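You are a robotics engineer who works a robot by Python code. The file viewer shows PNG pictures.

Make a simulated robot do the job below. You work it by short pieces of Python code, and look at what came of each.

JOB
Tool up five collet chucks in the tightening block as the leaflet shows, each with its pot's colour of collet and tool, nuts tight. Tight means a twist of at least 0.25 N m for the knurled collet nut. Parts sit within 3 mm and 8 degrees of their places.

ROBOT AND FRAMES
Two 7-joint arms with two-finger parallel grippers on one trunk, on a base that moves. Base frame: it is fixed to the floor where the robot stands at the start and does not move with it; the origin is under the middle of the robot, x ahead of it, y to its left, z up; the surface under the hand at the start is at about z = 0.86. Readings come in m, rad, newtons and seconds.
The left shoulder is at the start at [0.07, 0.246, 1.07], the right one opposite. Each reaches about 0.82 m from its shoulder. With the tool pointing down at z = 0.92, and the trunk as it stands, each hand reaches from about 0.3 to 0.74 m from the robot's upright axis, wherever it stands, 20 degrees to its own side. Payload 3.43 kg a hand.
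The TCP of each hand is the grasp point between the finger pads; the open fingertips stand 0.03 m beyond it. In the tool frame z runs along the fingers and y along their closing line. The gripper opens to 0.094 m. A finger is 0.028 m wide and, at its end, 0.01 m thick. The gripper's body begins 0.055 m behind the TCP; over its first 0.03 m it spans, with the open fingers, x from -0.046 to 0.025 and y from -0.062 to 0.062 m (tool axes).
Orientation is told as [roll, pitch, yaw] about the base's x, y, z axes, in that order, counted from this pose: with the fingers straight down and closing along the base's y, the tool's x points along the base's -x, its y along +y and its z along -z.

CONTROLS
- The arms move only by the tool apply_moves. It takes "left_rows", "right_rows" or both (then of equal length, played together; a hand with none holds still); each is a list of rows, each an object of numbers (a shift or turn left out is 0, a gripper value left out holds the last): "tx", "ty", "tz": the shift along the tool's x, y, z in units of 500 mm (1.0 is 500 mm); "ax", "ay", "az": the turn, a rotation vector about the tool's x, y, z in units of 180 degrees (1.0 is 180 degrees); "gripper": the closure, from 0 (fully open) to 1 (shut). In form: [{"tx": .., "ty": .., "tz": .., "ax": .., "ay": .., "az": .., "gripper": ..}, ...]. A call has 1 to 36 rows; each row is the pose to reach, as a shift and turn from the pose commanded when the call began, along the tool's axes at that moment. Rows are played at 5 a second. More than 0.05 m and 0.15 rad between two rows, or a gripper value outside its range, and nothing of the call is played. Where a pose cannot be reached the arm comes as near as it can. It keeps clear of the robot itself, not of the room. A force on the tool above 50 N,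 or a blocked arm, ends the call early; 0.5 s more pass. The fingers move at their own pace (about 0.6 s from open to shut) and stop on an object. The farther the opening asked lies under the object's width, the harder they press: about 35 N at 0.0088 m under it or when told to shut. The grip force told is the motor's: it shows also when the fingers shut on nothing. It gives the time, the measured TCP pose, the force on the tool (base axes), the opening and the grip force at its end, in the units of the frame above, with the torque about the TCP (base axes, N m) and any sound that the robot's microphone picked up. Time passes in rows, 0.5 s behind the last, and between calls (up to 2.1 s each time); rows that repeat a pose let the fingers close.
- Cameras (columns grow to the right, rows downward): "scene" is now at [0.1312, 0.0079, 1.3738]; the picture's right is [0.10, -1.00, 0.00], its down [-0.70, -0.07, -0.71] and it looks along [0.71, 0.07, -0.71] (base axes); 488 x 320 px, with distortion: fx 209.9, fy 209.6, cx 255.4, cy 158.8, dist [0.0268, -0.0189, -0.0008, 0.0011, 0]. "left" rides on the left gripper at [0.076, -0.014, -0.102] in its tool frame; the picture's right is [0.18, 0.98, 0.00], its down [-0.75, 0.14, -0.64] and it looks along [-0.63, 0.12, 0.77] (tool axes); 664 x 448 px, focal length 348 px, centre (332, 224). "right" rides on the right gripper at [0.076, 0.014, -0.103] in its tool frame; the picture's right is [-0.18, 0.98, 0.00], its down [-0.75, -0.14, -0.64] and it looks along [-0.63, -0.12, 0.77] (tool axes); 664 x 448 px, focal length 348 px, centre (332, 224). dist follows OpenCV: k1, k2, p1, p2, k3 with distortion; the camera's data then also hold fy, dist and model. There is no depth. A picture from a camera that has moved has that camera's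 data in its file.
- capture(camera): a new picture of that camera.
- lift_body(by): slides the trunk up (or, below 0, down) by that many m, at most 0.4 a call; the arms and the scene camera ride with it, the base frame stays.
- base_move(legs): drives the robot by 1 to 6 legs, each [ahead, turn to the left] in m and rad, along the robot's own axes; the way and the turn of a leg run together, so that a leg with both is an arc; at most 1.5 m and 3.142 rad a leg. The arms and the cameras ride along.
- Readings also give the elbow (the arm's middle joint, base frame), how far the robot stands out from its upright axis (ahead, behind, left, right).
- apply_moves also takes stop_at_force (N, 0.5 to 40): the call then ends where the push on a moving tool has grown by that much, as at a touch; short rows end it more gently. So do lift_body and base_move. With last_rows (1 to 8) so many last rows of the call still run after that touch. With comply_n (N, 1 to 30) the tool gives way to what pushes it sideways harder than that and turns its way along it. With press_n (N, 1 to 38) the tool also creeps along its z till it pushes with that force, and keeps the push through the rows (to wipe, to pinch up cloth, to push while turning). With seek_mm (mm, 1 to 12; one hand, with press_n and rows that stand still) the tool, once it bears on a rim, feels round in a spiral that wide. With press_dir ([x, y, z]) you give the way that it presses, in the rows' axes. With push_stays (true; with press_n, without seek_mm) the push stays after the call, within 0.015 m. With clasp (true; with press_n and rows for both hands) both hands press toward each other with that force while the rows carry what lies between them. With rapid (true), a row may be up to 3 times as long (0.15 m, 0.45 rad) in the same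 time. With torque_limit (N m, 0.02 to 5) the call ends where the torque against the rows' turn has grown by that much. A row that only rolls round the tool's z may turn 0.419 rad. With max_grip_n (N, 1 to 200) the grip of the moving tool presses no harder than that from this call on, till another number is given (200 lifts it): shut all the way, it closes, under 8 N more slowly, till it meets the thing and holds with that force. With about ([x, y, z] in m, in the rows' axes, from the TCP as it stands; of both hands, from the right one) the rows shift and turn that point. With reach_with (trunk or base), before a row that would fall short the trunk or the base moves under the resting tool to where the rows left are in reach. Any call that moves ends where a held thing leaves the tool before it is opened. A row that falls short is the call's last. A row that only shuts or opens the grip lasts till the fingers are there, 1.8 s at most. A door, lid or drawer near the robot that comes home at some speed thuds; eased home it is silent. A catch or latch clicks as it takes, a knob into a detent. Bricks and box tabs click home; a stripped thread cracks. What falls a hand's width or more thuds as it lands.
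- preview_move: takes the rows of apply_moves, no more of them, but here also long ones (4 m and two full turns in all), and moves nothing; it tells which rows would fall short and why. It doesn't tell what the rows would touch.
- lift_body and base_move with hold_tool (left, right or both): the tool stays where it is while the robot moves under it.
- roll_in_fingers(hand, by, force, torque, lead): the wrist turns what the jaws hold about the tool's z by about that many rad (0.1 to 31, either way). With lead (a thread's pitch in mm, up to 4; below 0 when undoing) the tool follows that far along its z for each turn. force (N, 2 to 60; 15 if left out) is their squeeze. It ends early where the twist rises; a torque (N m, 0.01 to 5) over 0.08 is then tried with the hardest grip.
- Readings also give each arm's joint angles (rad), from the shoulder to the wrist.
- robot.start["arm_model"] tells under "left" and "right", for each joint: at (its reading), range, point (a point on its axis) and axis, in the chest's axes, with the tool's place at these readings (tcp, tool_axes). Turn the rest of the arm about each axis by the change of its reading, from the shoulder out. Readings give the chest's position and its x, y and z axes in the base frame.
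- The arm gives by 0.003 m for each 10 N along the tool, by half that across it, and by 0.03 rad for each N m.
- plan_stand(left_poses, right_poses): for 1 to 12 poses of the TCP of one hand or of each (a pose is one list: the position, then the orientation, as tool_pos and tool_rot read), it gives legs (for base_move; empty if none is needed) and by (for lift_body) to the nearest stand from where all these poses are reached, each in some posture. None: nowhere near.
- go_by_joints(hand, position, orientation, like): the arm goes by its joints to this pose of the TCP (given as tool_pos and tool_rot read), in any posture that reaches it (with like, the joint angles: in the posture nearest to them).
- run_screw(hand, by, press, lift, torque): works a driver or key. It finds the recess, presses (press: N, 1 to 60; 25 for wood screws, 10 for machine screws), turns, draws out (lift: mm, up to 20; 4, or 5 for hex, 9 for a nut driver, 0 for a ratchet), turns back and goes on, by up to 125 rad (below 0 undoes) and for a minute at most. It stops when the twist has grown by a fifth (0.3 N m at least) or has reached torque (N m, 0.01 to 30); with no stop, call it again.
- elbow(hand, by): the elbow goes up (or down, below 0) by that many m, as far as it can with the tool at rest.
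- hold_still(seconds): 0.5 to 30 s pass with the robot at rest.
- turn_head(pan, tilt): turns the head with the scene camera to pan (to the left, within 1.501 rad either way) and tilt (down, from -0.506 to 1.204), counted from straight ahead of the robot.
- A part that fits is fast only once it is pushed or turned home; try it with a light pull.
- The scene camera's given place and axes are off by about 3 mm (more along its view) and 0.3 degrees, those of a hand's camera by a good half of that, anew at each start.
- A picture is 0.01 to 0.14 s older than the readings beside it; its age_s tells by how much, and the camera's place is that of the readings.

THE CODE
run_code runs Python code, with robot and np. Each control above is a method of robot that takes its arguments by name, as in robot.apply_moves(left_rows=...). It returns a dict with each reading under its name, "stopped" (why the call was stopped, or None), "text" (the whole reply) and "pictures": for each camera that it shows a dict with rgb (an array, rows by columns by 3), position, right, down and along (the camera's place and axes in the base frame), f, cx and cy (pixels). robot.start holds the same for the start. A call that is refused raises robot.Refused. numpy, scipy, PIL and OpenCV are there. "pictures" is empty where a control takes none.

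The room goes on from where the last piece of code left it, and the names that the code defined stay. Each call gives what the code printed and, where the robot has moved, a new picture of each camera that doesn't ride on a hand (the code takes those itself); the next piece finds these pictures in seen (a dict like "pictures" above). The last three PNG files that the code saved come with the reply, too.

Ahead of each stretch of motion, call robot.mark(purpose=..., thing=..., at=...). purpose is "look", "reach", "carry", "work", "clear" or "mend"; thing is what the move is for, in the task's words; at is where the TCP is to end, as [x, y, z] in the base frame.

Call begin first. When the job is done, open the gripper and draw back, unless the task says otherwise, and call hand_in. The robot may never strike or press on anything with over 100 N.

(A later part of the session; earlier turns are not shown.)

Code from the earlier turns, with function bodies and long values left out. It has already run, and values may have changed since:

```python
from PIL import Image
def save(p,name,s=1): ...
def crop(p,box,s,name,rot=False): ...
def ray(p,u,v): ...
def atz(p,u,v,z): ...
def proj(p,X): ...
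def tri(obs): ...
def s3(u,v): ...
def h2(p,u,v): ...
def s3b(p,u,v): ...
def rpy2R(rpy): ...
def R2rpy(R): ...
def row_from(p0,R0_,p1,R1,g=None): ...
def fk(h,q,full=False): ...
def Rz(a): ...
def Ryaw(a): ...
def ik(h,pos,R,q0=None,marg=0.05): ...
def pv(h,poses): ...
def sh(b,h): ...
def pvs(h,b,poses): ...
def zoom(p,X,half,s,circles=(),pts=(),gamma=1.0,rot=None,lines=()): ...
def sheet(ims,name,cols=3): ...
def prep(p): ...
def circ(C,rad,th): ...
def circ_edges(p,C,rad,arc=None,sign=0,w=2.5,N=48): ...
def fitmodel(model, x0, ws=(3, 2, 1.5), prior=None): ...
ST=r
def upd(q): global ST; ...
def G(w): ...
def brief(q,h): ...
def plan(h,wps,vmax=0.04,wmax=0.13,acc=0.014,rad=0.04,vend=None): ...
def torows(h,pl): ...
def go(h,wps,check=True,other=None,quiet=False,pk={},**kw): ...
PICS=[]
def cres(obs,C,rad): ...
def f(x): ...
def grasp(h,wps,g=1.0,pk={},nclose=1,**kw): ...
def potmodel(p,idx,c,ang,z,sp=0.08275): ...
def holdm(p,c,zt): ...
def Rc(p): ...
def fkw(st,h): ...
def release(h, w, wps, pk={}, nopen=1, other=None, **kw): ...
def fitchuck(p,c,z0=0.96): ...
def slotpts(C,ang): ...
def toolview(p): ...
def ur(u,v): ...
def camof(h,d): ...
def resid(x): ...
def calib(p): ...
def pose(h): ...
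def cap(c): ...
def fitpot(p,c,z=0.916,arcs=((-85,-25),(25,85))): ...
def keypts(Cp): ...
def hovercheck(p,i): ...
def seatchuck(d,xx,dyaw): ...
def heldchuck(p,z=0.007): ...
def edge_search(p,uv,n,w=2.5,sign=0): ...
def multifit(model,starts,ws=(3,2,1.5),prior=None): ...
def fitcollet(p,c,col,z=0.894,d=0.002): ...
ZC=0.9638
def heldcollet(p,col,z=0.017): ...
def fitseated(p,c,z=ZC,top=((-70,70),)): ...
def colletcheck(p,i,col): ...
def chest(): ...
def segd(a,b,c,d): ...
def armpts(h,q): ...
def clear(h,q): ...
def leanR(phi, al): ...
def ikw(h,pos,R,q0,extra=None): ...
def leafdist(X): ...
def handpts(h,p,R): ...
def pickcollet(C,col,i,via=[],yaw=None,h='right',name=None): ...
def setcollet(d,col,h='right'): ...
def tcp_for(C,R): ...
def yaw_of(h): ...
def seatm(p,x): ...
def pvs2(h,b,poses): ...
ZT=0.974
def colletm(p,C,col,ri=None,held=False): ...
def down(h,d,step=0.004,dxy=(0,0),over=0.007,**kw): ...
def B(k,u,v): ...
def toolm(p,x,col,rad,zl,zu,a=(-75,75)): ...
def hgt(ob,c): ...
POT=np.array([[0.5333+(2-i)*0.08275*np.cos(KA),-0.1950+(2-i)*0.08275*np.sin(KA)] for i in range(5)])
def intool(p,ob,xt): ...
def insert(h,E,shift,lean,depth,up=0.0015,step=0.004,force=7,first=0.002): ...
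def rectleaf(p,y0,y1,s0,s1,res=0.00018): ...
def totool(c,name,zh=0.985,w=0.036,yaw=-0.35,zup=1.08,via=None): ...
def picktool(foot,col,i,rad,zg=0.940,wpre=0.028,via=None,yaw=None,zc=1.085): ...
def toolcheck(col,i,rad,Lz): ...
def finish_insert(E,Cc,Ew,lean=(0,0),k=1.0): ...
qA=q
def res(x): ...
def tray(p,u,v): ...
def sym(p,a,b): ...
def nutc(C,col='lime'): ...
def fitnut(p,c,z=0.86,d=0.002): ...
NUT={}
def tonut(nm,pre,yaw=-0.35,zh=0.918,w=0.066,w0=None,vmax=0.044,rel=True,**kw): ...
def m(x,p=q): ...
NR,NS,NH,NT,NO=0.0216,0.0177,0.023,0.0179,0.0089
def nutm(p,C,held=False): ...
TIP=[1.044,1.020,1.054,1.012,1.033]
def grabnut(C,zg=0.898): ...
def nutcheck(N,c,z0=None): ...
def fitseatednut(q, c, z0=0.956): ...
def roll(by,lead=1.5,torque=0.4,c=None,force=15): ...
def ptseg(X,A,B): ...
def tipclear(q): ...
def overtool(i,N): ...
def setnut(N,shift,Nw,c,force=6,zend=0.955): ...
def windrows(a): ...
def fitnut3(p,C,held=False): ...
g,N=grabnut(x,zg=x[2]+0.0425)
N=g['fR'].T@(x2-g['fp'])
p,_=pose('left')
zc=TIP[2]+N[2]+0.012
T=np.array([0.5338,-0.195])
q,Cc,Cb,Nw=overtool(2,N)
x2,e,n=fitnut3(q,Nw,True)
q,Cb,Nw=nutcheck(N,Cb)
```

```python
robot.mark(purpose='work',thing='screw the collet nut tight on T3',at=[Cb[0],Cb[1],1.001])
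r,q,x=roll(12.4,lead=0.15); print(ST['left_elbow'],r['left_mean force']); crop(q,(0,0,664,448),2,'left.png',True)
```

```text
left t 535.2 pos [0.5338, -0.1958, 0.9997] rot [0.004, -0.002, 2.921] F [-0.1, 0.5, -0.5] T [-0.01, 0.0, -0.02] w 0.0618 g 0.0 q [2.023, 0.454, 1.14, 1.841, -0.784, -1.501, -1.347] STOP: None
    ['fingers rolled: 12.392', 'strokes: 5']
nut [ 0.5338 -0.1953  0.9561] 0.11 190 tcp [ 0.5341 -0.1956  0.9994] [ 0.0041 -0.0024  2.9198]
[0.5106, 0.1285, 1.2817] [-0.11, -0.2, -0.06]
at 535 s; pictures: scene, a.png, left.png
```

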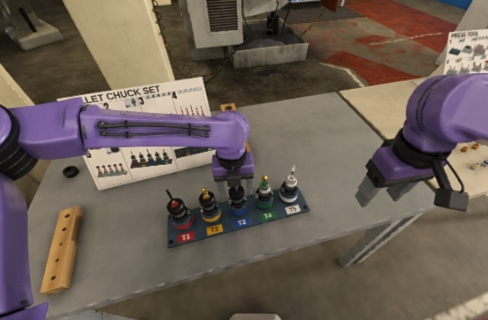

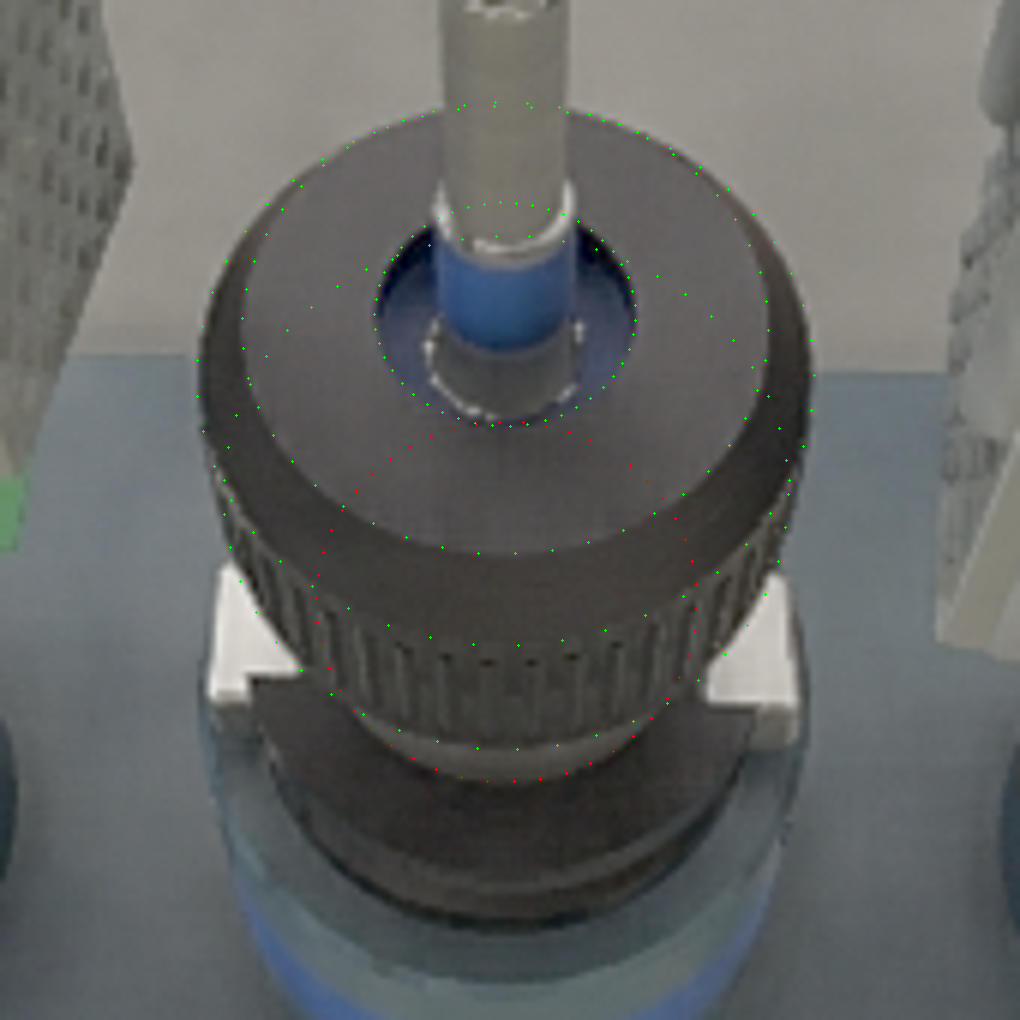

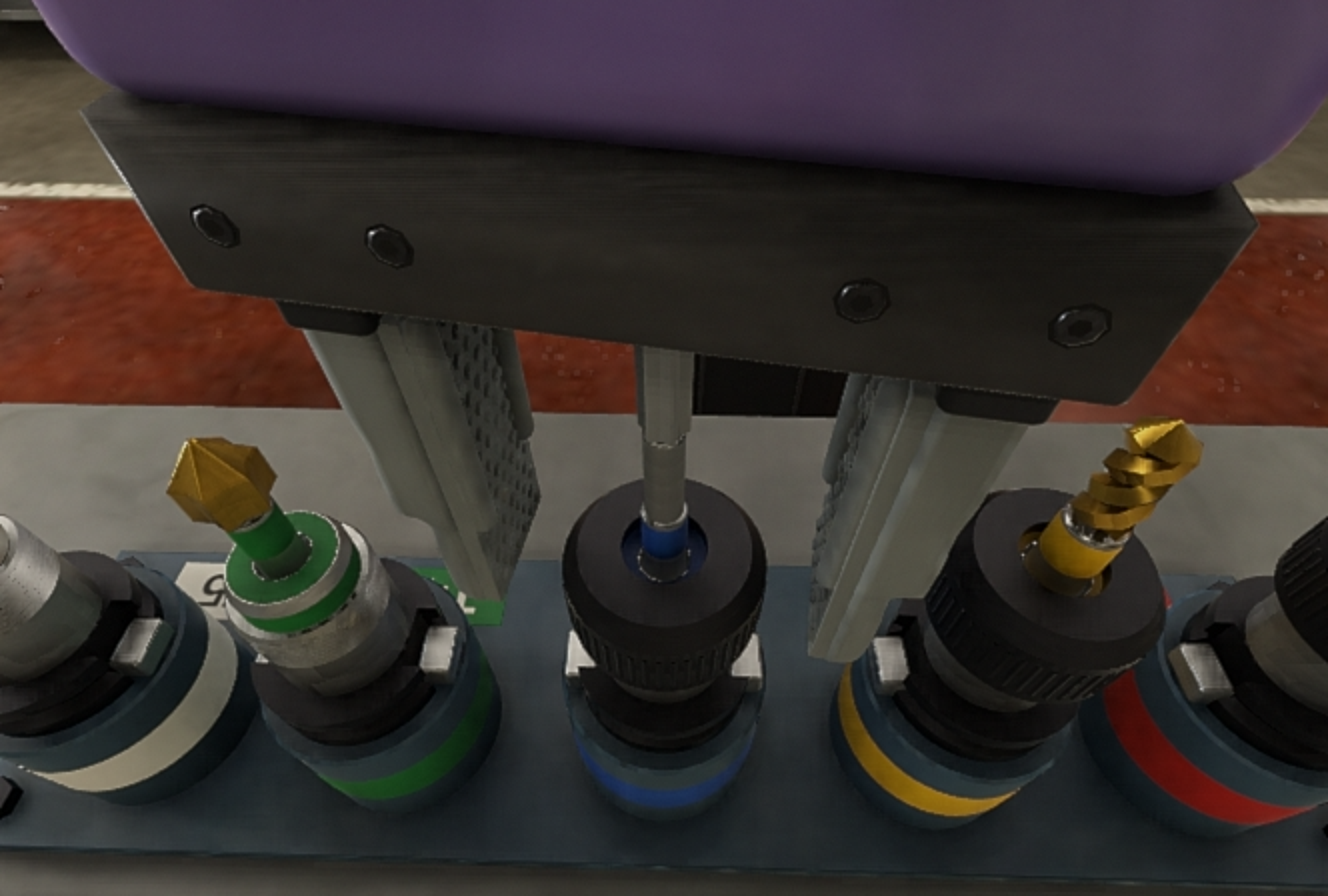

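```python
r,q,x=roll(13,lead=0.1); print(ST['left_elbow'],r['left_mean force']); crop(q,(0,0,664,448),2,'left.png',True)
```

```text
left t 572.5 pos [0.5336, -0.1956, 0.9998] rot [0.007, -0.018, -3.122] F [-0.3, 0.2, -1.1] T [0.0, 0.01, 0.0] w 0.0611 g 0.0 q [2.049, 0.443, 1.11, 1.836, -0.757, -1.473, -1.136] STOP: the twist at the wrist rose to the torque asked for
    ['fingers rolled: 6.999', 'strokes: 5', 'stopped: the twist at the wrist rose to the torque asked for']
nut [ 0.5334 -0.1954  0.9546] 0.11 184 tcp [ 0.5337 -0.1956  0.9996] [ 0.0063 -0.0176 -3.1225]
[0.5045, 0.1268, 1.2846] [0.0, 0.28, -0.06]
at 573 s; pictures: scene, a.png, left.png
```

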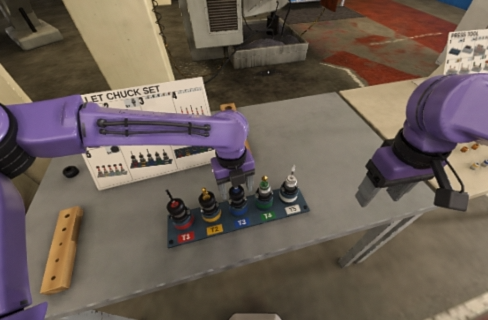

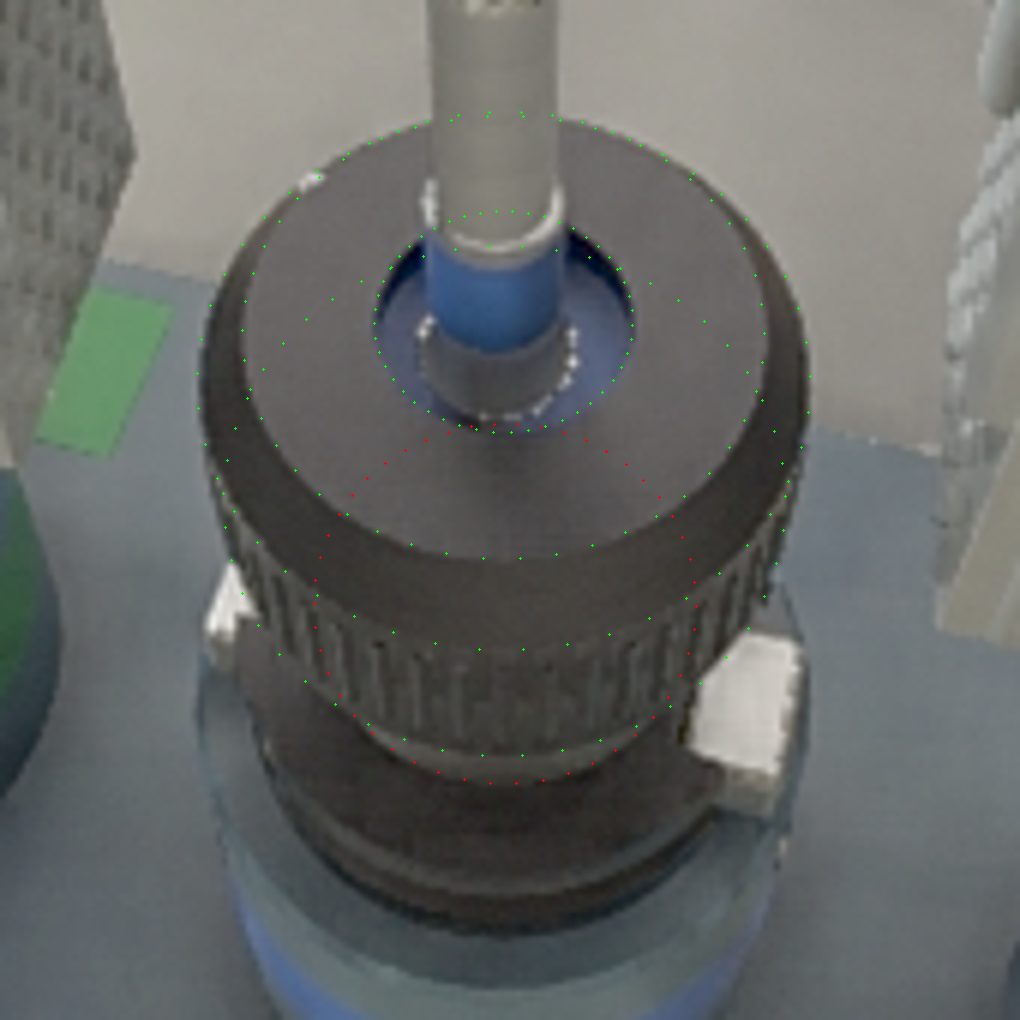

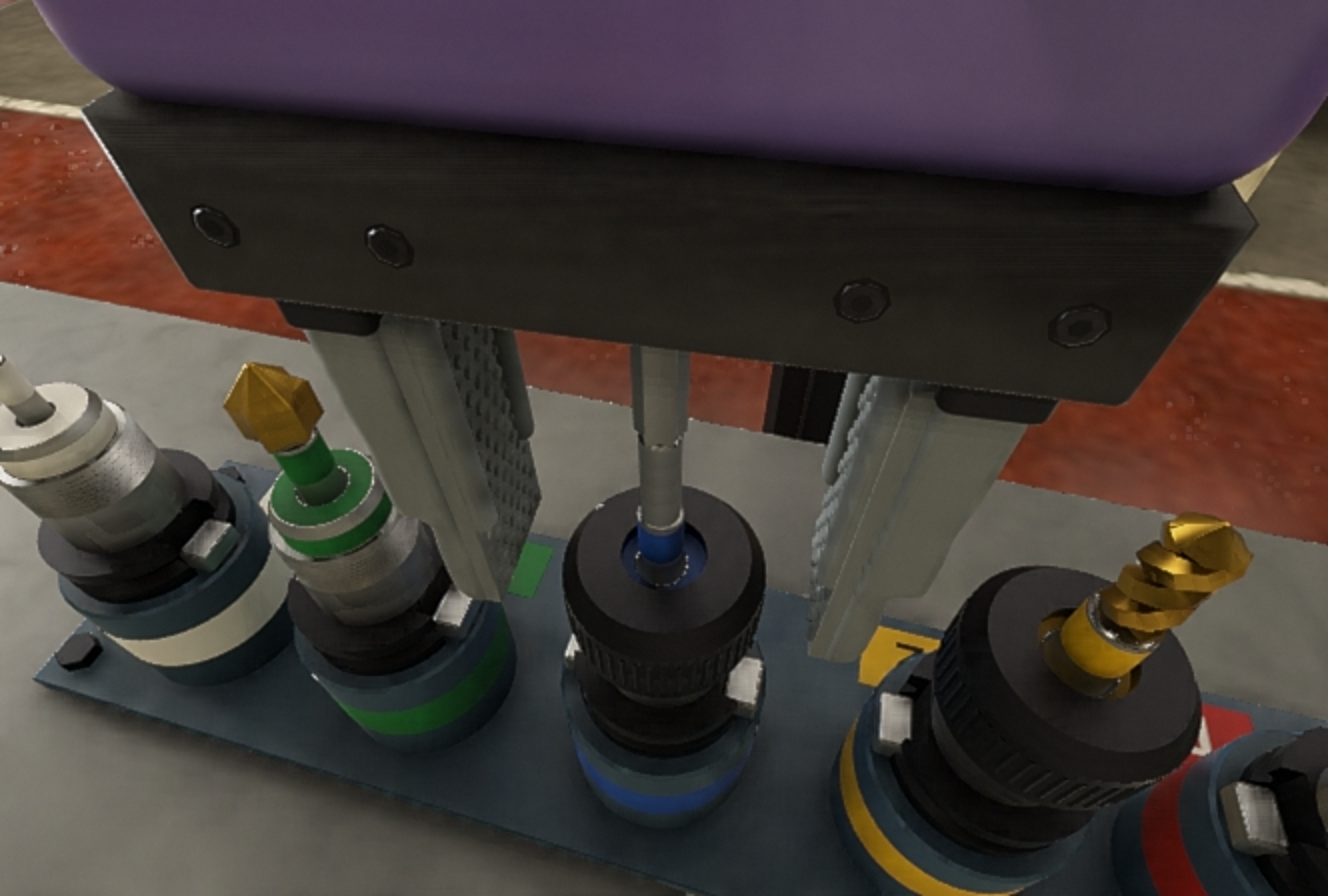

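```python
pA=[p_ for p_ in PICS if p_.get('clock')==480.9][0]
for uv in ((155,465),(350,443),(30,745),(20,790)): print(uv,atz(pA,*ur(*uv),0.0))
for uv in ((165,443),(283,438),(30,705)): print(uv,atz(qA,*ur(*uv),0.0))
print(ST['robot x, y, heading'],ST['stands out'],ST['right_elbow'],ST['left_elbow'])
# nuts B, C from the picture over T1 and the scene
pT1=[p_ for p_ in PICS if p_.get('clock')==287.4][0]
C_,e,n=fitnut(pT1,(0.871,0.331),d=0.004); print('B',C_,e,n); NUT['B']=C_; NUT['C']=np.array([1.030,0.369,0.86])
zoom(pT1,C_+[0,0,0.011],42,10,gamma=0.5,circles=nutc(C_))[0].save('a.png')
sc=cap('scene'); crop(sc,(0,0,488,320),3,'b.png',False)
```

```text
(155, 465) [1.6565 1.1689 0.    ]
(350, 443) [1.633 0.812 0.   ]
(30, 745) [1.1467 1.2179 0.    ]
(20, 790) [1.0846 1.2101 0.    ]
(165, 443) [1.6616 1.1724 0.    ]
(283, 438) [1.6372 0.9354 0.    ]
(30, 705) [1.1272 1.2218 0.    ]
[0.0951, -0.1001, -0.336] [0.545, 0.272, 0.416, 0.581] [0.0609, -0.6225, 1.2764] [0.5045, 0.1268, 1.2846]
B [0.8724 0.3322 0.86  ] 0.19 284
at 573 s; pictures: a.png, b.png
```

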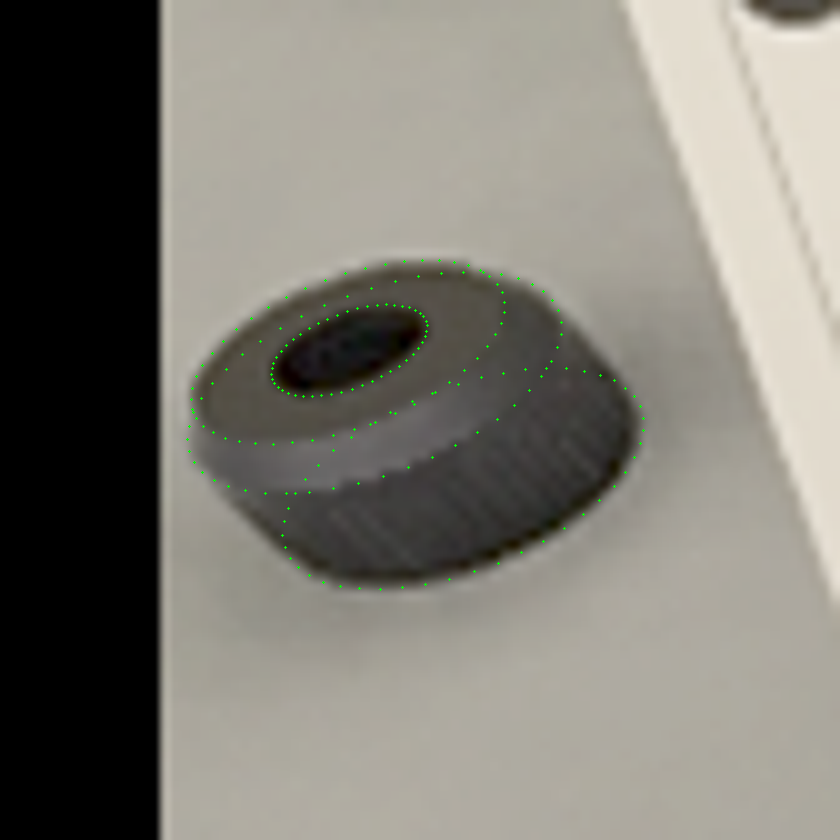

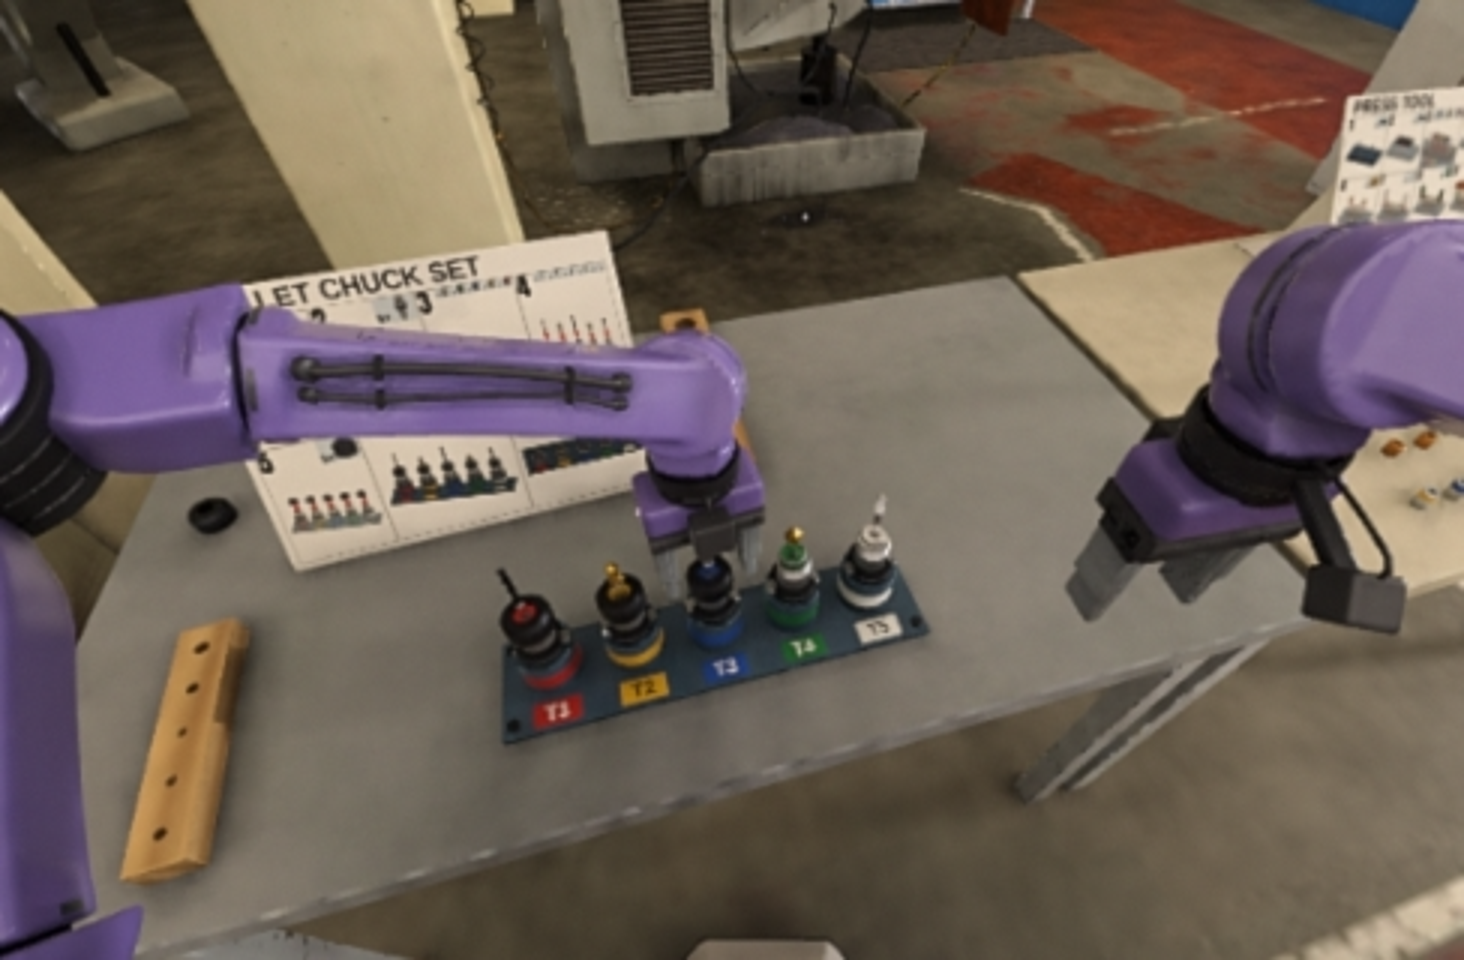

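```python
p,_=pose('left')
robot.mark(purpose='clear',thing='collet nut on T3',at=[p[0],p[1],1.125])
go('left',[dict(p=(p[0],p[1],1.125),yaw=yaw_of('left')+0.35)],pk=dict(vmax=0.04))
assert ST['left_tool_pos'][2]>1.115 and ST['right_tool_pos'][2]>1.11
bx,by,bh=ST['robot x, y, heading']; d=np.array([0.2275-bx,0.111-by]); a=np.arctan2(d[1],d[0]); legs=[[0,float(a-bh)],[float(np.linalg.norm(d)),0],[0,float(-0.887-a)]]; print(legs)
robot.mark(purpose='reach',thing='collet nut behind the leaflet',at=[0.872,0.332,0.898])
r=upd(robot.base_move(legs=legs)); brief(r,'left'); print(r['robot x, y, heading'],r['chest position'],r['right_tool_pos'])
```

```text
left t 574.4 pos [0.5323, -0.195, 1.1257] rot [-0.001, 0.002, -2.769] F [0.4, -0.1, 1.2] T [0.01, -0.04, 0.02] w 0.0611 g 0.1 q [2.33, 0.414, 1.124, 1.738, -0.393, -1.684, -0.819] STOP: None
    ["left joints allow a turn about the tool's z of: [3.142, -4.014]"]
[[0, 1.3466230804726402], [0.24918461027920646, 0], [0, -1.8976230804726402]]
left t 584.5 pos [0.5466, -0.1959, 1.1249] rot [0.002, -0.004, 2.964] F [-0.2, -0.3, -0.5] T [-0.01, -0.03, -0.03] w 0.0611 g 0.0 q [2.332, 0.419, 1.122, 1.742, -0.393, -1.679, -0.824] STOP: None
[0.2201, 0.1175, -0.884] [0.2224, 0.1161, 1.1722] [0.2572, -0.3165, 1.1211]
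at 584 s; pictures: scene
```

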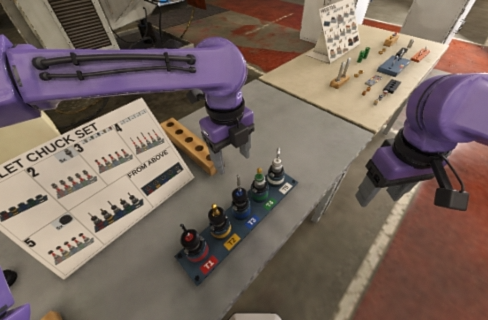

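```python
def checkpath(wps,pk={},q3s=(0.7,1.2),held=0.0):
    pl=plan('left',wps,**pk); print(len(pl),'rows',robot.preview_move(left_rows=torows('left',pl))['text'][:400])
    print('hand-leaflet',min(leafdist(handpts('left',p,R)).min() for p,R,g in pl).round(3))
    qq=np.array(ST['left_joint angles']); out=[]
    for p,R,g in pl:
        qq,e=ikw('left',p,R,qq); c=clear('left',qq); out.append((round(c[0],3),round(c[1],3),round(c[2][2],2),round(e,3)))
    print('forearm',min(o[0] for o in out),'wrist',min(o[1] for o in out),'elbow z',min(o[2] for o in out),'err',max(o[3] for o in out),'q',np.round(qq,2))
y=yaw_of('left'); y1=2*np.pi-0.85; c=NUT['B']
preB=[dict(p=(0.73,0.02,1.125),yaw=y+0.45*(y1-y),r=0.08),dict(p=(0.755,0.29,1.06),yaw=y1-0.3,w=0.066,r=0.06),dict(p=(0.84,0.35,1.02),yaw=y1-0.05,r=0.04)]
checkpath(preB+[dict(p=(c[0],c[1],0.978),yaw=y1,r=0.035),dict(p=(c[0],c[1],0.918),yaw=y1)],pk=dict(vmax=0.044))
p0,R0_=pose('left')
for nm,p,yw in (('T4',np.r_[POT[3],1.06],-0.85),('T5',np.r_[POT[4],1.08],-0.85),('T5',np.r_[POT[4],0.99],-0.85),('C',[1.03,0.369,0.898],-0.6)):
    qq,e=ikw('left',p,Ryaw(yw),np.array([2.0,0.6,1.0,1.5,-0.7,-1.4,1.0])); print(nm,np.round(qq,2),round(e,4),clear('left',qq))
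sc=seen['scene']; zoom(sc,np.r_[POT[2],0.97],75,7,gamma=0.8,pts=[(np.r_[POT[i],z],'lime') for i in range(5) for z in (0.977,TIP[i])])[0].save('b.png')
```

```text
25 rows every row is in reach
hand-leaflet 0.032
forearm 0.102 wrist 0.099 elbow z 0.97 err 0.0 q [ 2.76  2.47  1.03  1.8  -1.1  -2.83  0.69]
T4 [ 2.18  0.13  1.04  1.45 -0.44 -1.53  1.53] 0.0 (np.float64(0.3347400580600006), np.float64(0.3796111311880904), array([0.6225, 0.0353, 1.3265]))
T5 [ 2.02 -0.16  1.09  0.88 -0.33 -1.78  1.48] 0.0 (np.float64(0.3613459027151015), np.float64(0.41177333244309744), array([ 0.5669, -0.0276,  1.2821]))
T5 [ 1.89 -0.15  1.04  0.95 -0.5  -1.58  1.43] 0.0 (np.float64(0.33766621287644466), np.float64(0.411821936741813), array([ 0.5781, -0.0357,  1.2459]))
C [ 1.89  1.54  0.88  0.8  -0.84 -1.57 -0.04] 0.0 (np.float64(0.14003843461821022), np.float64(0.1973128715335771), array([0.7031, 0.3737, 1.1645]))
at 584 s; pictures: scene, b.png
```

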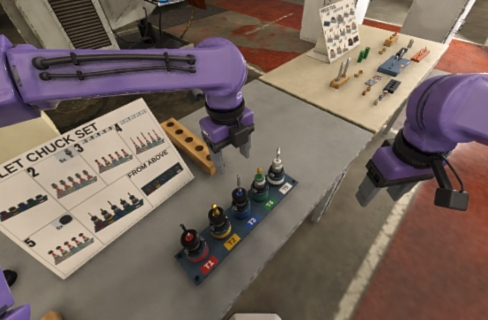

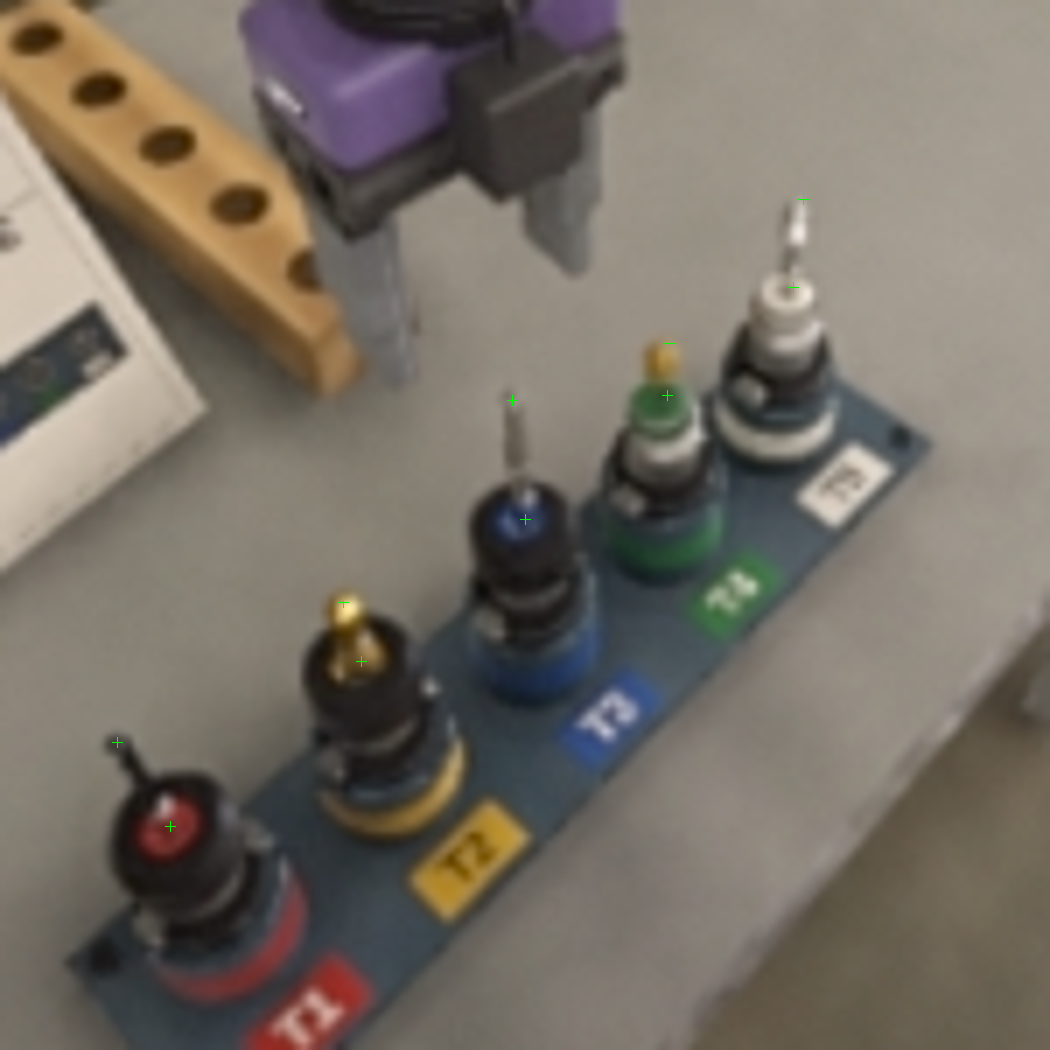

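```python
preB=[dict(p=(0.73,0.02,1.125),yaw=y+0.45*(y1-y),r=0.08),dict(p=(0.755,0.30,1.06),yaw=y1-0.3,w=0.066,r=0.06),dict(p=(0.84,0.365,1.02),yaw=y1-0.05,r=0.04)]
wps=preB+[dict(p=(c[0],c[1]+0.008,0.978),yaw=y1,r=0.035),dict(p=(c[0],c[1],0.918),yaw=y1)]
for p,R,g in plan('left',wps,vmax=0.044):
    d=leafdist(handpts('left',p,R)); print(np.round(p,3),round(R2rpy(R)[2],2),d.min().round(3),d.argmin())
checkpath(wps,pk=dict(vmax=0.044))
```

```text
[ 0.552 -0.189  1.125] 3.0 0.236 21
[ 0.564 -0.175  1.125] 3.07 0.227 21
[ 0.583 -0.153  1.125] -3.1 0.212 23
[ 0.604 -0.128  1.125] -2.97 0.193 23
[ 0.626 -0.103  1.125] -2.84 0.176 23
[ 0.647 -0.078  1.125] -2.71 0.16 23
[ 0.668 -0.053  1.125] -2.58 0.146 23
[ 0.689 -0.028  1.125] -2.45 0.134 23
[ 0.709 -0.002  1.124] -2.32 0.115 15
[0.723 0.027 1.121] -2.2 0.099 15
[0.732 0.058 1.116] -2.07 0.088 15
[0.736 0.092 1.108] -1.94 0.08 15
[0.739 0.126 1.1  ] -1.81 0.074 15
[0.743 0.16  1.092] -1.68 0.068 15
[0.746 0.194 1.085] -1.55 0.063 13
[0.749 0.228 1.077] -1.42 0.055 13
[0.752 0.262 1.069] -1.29 0.056 13
[0.765 0.297 1.058] -1.16 0.065 4
[0.791 0.327 1.043] -1.04 0.08 2
[0.824 0.351 1.027] -0.95 0.076 0
[0.856 0.353 1.   ] -0.88 0.053 0
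[0.87  0.34  0.969] -0.85 0.039 1
[0.872 0.336 0.943] -0.85 0.035 1
[0.872 0.333 0.926] -0.85 0.036 1
[0.872 0.332 0.918] -0.85 0.037 1
25 rows every row is in reach
hand-leaflet 0.035
forearm 0.102 wrist 0.101 elbow z 0.97 err 0.0 q [ 2.76  2.47  1.03  1.8  -1.1  -2.83  0.69]
at 584 s; pictures: scene
```

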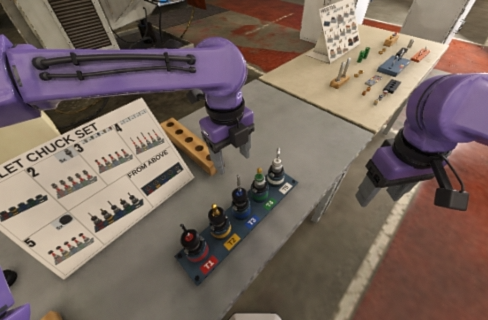

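```python
robot.mark(purpose='reach',thing='collet nut',at=[c[0],c[1],0.897])
go('left',wps,pk=dict(vmax=0.044)); print(ST['left_elbow'])
q=cap('left'); C,e,n=fitnut(q,c,d=0.003); x,e,n=fitnut3(q,C); print(C,x,e,n,'off',x-q['fp'])
crop(q,(0,0,664,448),2,'left.png',True); zoom(q,x+[0,0,0.011],75,6,gamma=0.5,circles=nutc(x))[0].save('a.png')
```

```text
left t 589.9 pos [0.8724, 0.3317, 0.9178] rot [-0.001, -0.002, -0.853] F [0.0, 0.1, 0.0] T [0.01, 0.01, 0.04] w 0.0659 g 0.1 q [2.243, 2.251, 1.11, 1.799, -1.192, -2.166, 0.398] STOP: None
    ["left joints allow a turn about the tool's z of: [3.665, -2.793]"]
[0.5679, 0.4648, 1.0637]
[0.8701 0.3309 0.86  ] [0.8699 0.331  0.8603] 0.09 288 off [-0.0029 -0.0004 -0.0573]
at 590 s; pictures: scene, left.png, a.png
```

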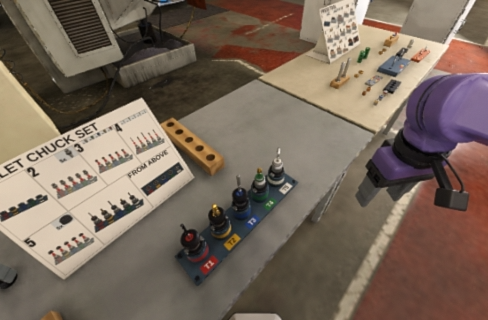

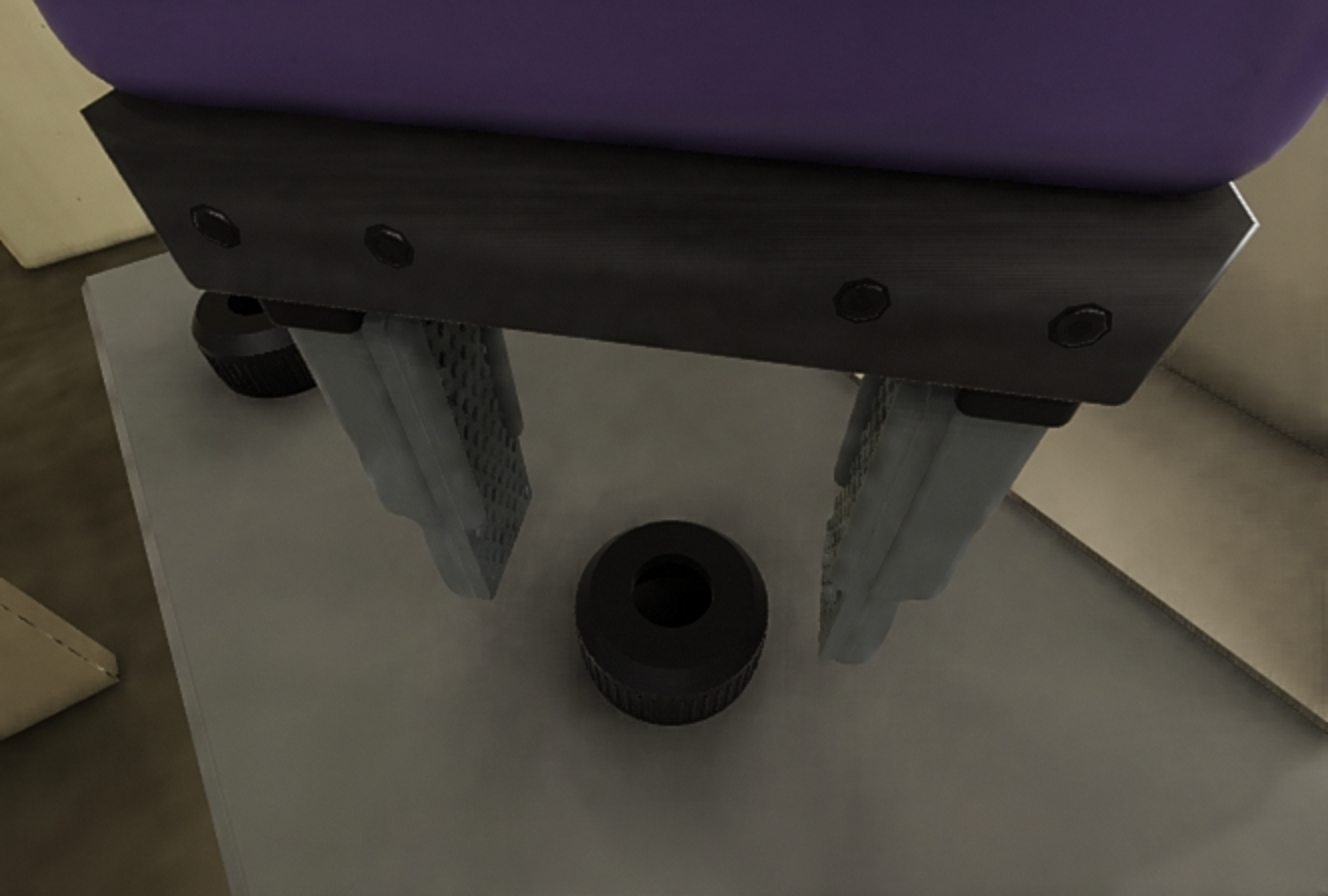

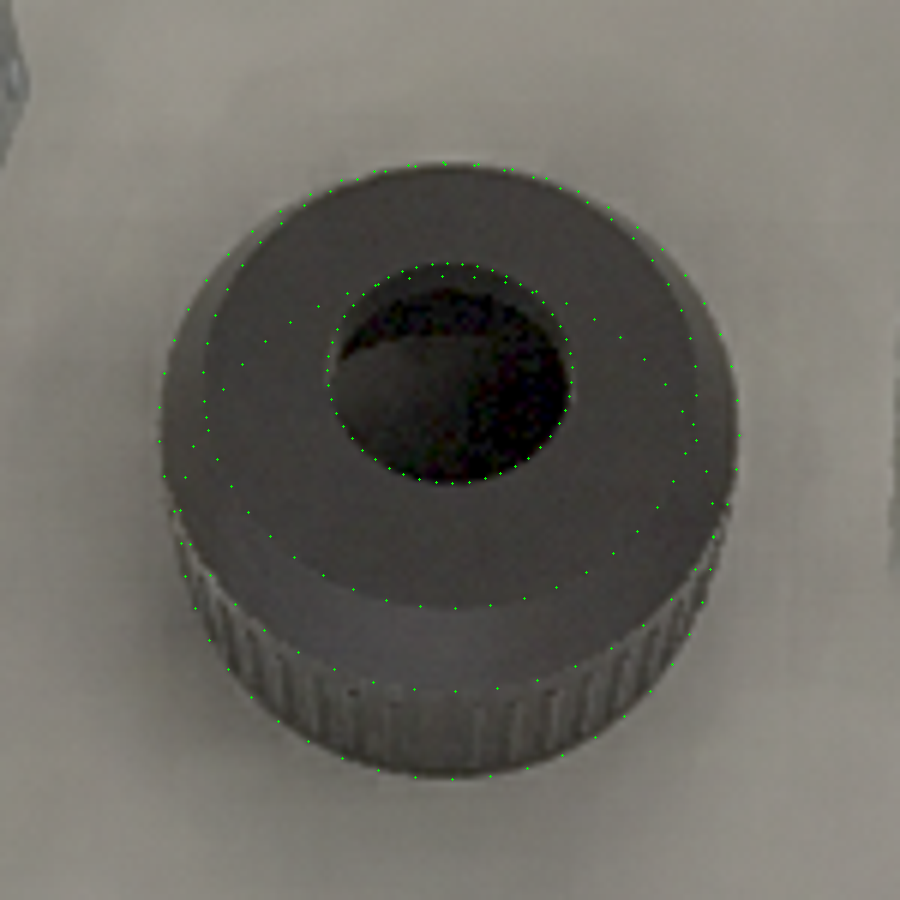

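```python
qBh=q
xx,e,n=multifit(lambda v:[(q,[v[0],v[1],0.86],NR,(-75,20),1),(q,[v[0],v[1],0.86+NS],NR,(-135,-85),1)],[(1.03+a,0.369+b) for a in (-0.004,0,0.004) for b in (-0.004,0,0.004)]); print('C',xx,e,n)
imC=zoom(q,np.r_[xx,0.871],42,10,gamma=0.5,circles=nutc(np.r_[xx,0.86]))[0]
g,N=grabnut(x,zg=x[2]+0.037)
x2,e,n=fitnut3(g,g['fp']+g['fR']@N,True); N=g['fR'].T@(x2-g['fp']); print('tool frame',N,e,n)
robot.mark(purpose='carry',thing='collet nut over the green tool onto the chuck in T4',at=[POT[3][0],POT[3][1],0.996])
p,_=pose('left'); zc=TIP[3]+N[2]+0.012; T=np.array([0.528,-0.2772])
wps=[dict(p=(p[0],p[1]+0.008,0.97),r=0.035),dict(p=(0.835,0.365,1.02),r=0.04),dict(p=(0.755,0.30,1.06),r=0.06),dict(p=(0.73,0.02,1.11),r=0.1),dict(p=(0.63,-0.235,1.09),r=0.05),dict(p=(T[0],T[1],zc+0.008),r=0.008),dict(p=(T[0],T[1],zc-0.003))]
checkpath(wps,pk=dict(vmax=0.042,acc=0.01))
go('left',wps,pk=dict(vmax=0.042,acc=0.01)); print(ST['left_elbow'])
q,Cc,Cb,Nw=overtool(3,N); imC.save('b.png')
```

```text
C [1.0295 0.3688] 0.10747947291689912 81
left t 591.7 pos [0.8701, 0.3334, 0.8976] rot [-0.001, -0.002, -0.853] F [0.3, -0.4, -0.4] T [0.02, 0.01, -0.01] w 0.0426 g 35.0 q [2.276, 2.283, 1.058, 1.794, -1.257, -2.126, 0.36] STOP: None
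    ["left joints allow a turn about the tool's z of: [3.491, -2.793]"]
nut bottom below TCP 0.03792680676031035
nut in tool frame [-0.0015 -0.0001  0.0379] 0.4095105335986373 144
tool frame [-0.0007 -0.0002  0.0363] 0.09 192
27 rows every row is in reach
hand-leaflet 0.037
forearm 0.103 wrist 0.103 elbow z 1.05 err 0.0 q [ 1.57  0.23  1.79  1.45 -0.8  -2.23  2.05]
left t 597.7 pos [0.53, -0.2813, 1.0546] rot [0.001, 0.005, -0.851] F [-0.4, -0.4, -1.0] T [-0.01, 0.02, 0.03] w 0.0426 g 35.3 q [1.552, 0.218, 1.796, 1.431, -0.812, -2.243, 2.04] STOP: None
    ["left joints allow a turn about the tool's z of: [5.411, -1.92]"]
[0.6667, 0.017, 1.1768]
collet [ 0.528  -0.2765  0.974 ] 0.12 109 chuck [ 0.5271 -0.2774  0.9346] 0.05 48 nut [ 0.5297 -0.2809  1.0191] shift [-0.0017  0.0043] [-0.0025  0.0035] tilt [-0.0006  0.0057 -0.8502]
at 598 s; pictures: scene, left.png, a.png, b.png
```

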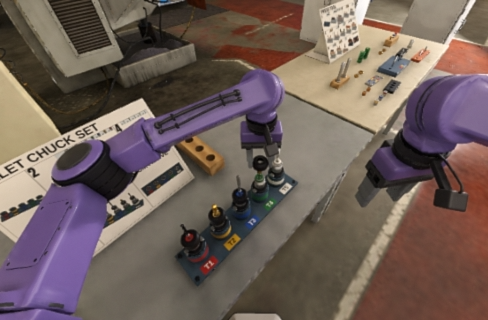

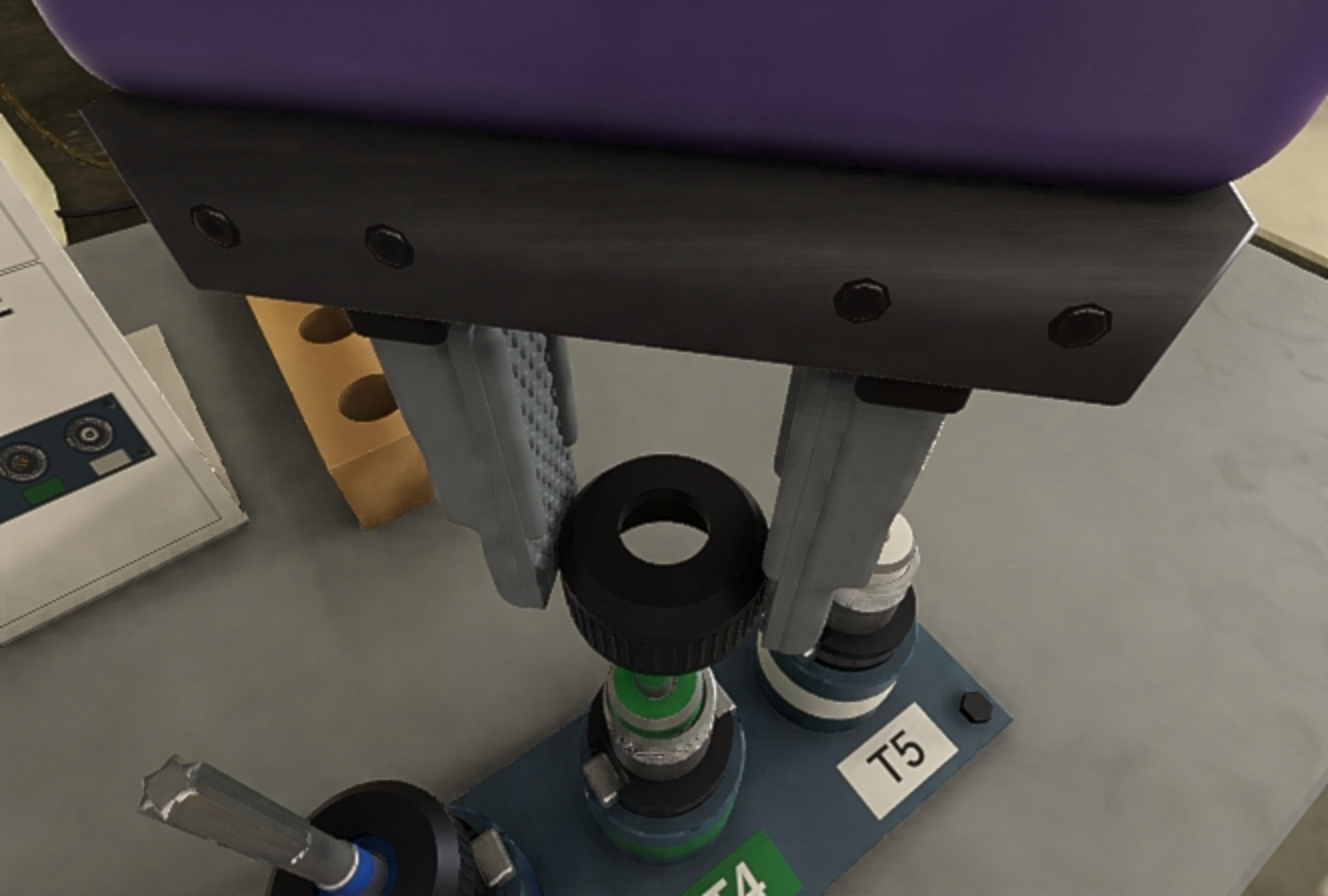

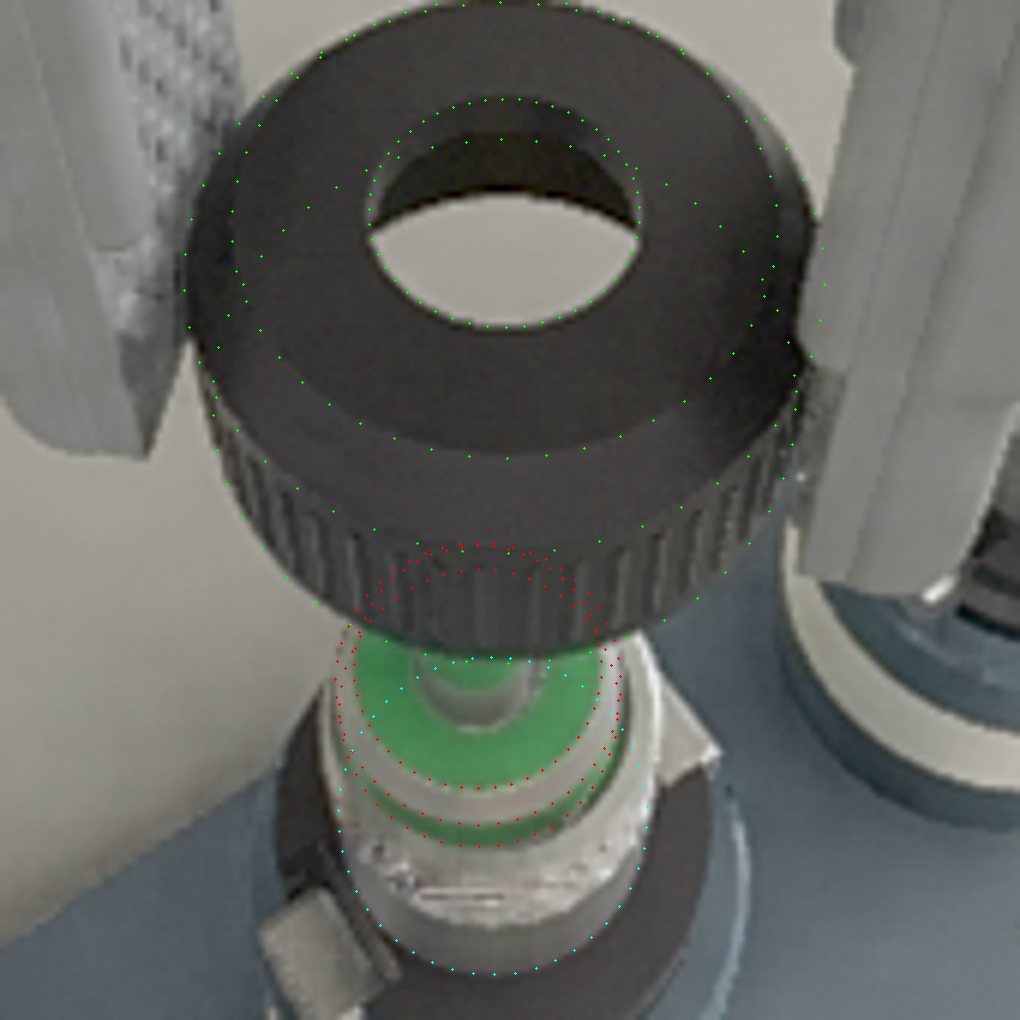

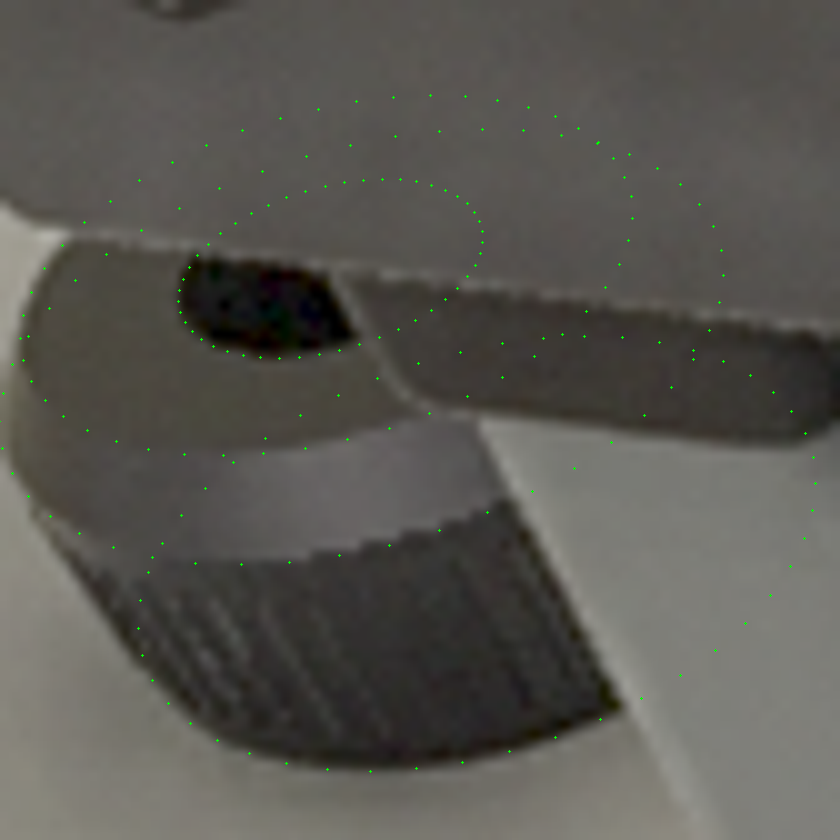

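```python
NUT['C']=np.r_[xx,0.86]
PP=[[p_ for p_ in PICS if p_.get('clock')==t and p_['cam']=='left'][0] for t in (487.5,535.2,572.5)]
ims=[];bks=[]
for p_ in PP:
    cc,e,n=fitcollet(p_,POT[3],'green',z=ZT)
    xb,e2,n2=multifit(lambda x:[(p_,[x[0],x[1],ZC-0.0292],0.0161,(-55,55),-1)],[(POT[3][0]+a,POT[3][1]+b) for a in (-0.002,0,0.002) for b in (-0.002,0,0.002)])
    print(cc,e,n,xb,round(e2,2),n2)
    h=int(0.036*348/np.linalg.norm(p_['position']-np.r_[POT[3],0.99])); s=int(660/(2*h))
    im,bk=zoom(p_,np.r_[POT[3],0.988],h,s,gamma=0.8,circles=[(m[1],m[2],'red') for m in colletm(p_,cc,'green')]+[(np.r_[cc[:2],1.003],0.008,'cyan')],pts=[(np.r_[cc[:2],z],'blue') for z in (1.0,1.005,1.01,1.015)]); ims.append(im); bks.append(bk)
W=Image.new('RGB',(1980,660)); [W.paste(im,(660*i,0)) for i,im in enumerate(ims)]; W.save('a.png')
```

```text
[ 0.5286 -0.2769  0.974 ] 0.22 128 [ 0.5277 -0.2777] 0.1 48
[ 0.5298 -0.2763  0.974 ] 0.19 136 [ 0.529  -0.2767] 0.1 45
[ 0.5293 -0.2765  0.974 ] 0.2 125 [ 0.5285 -0.2768] 0.11 45
at 598 s; pictures: a.png
```

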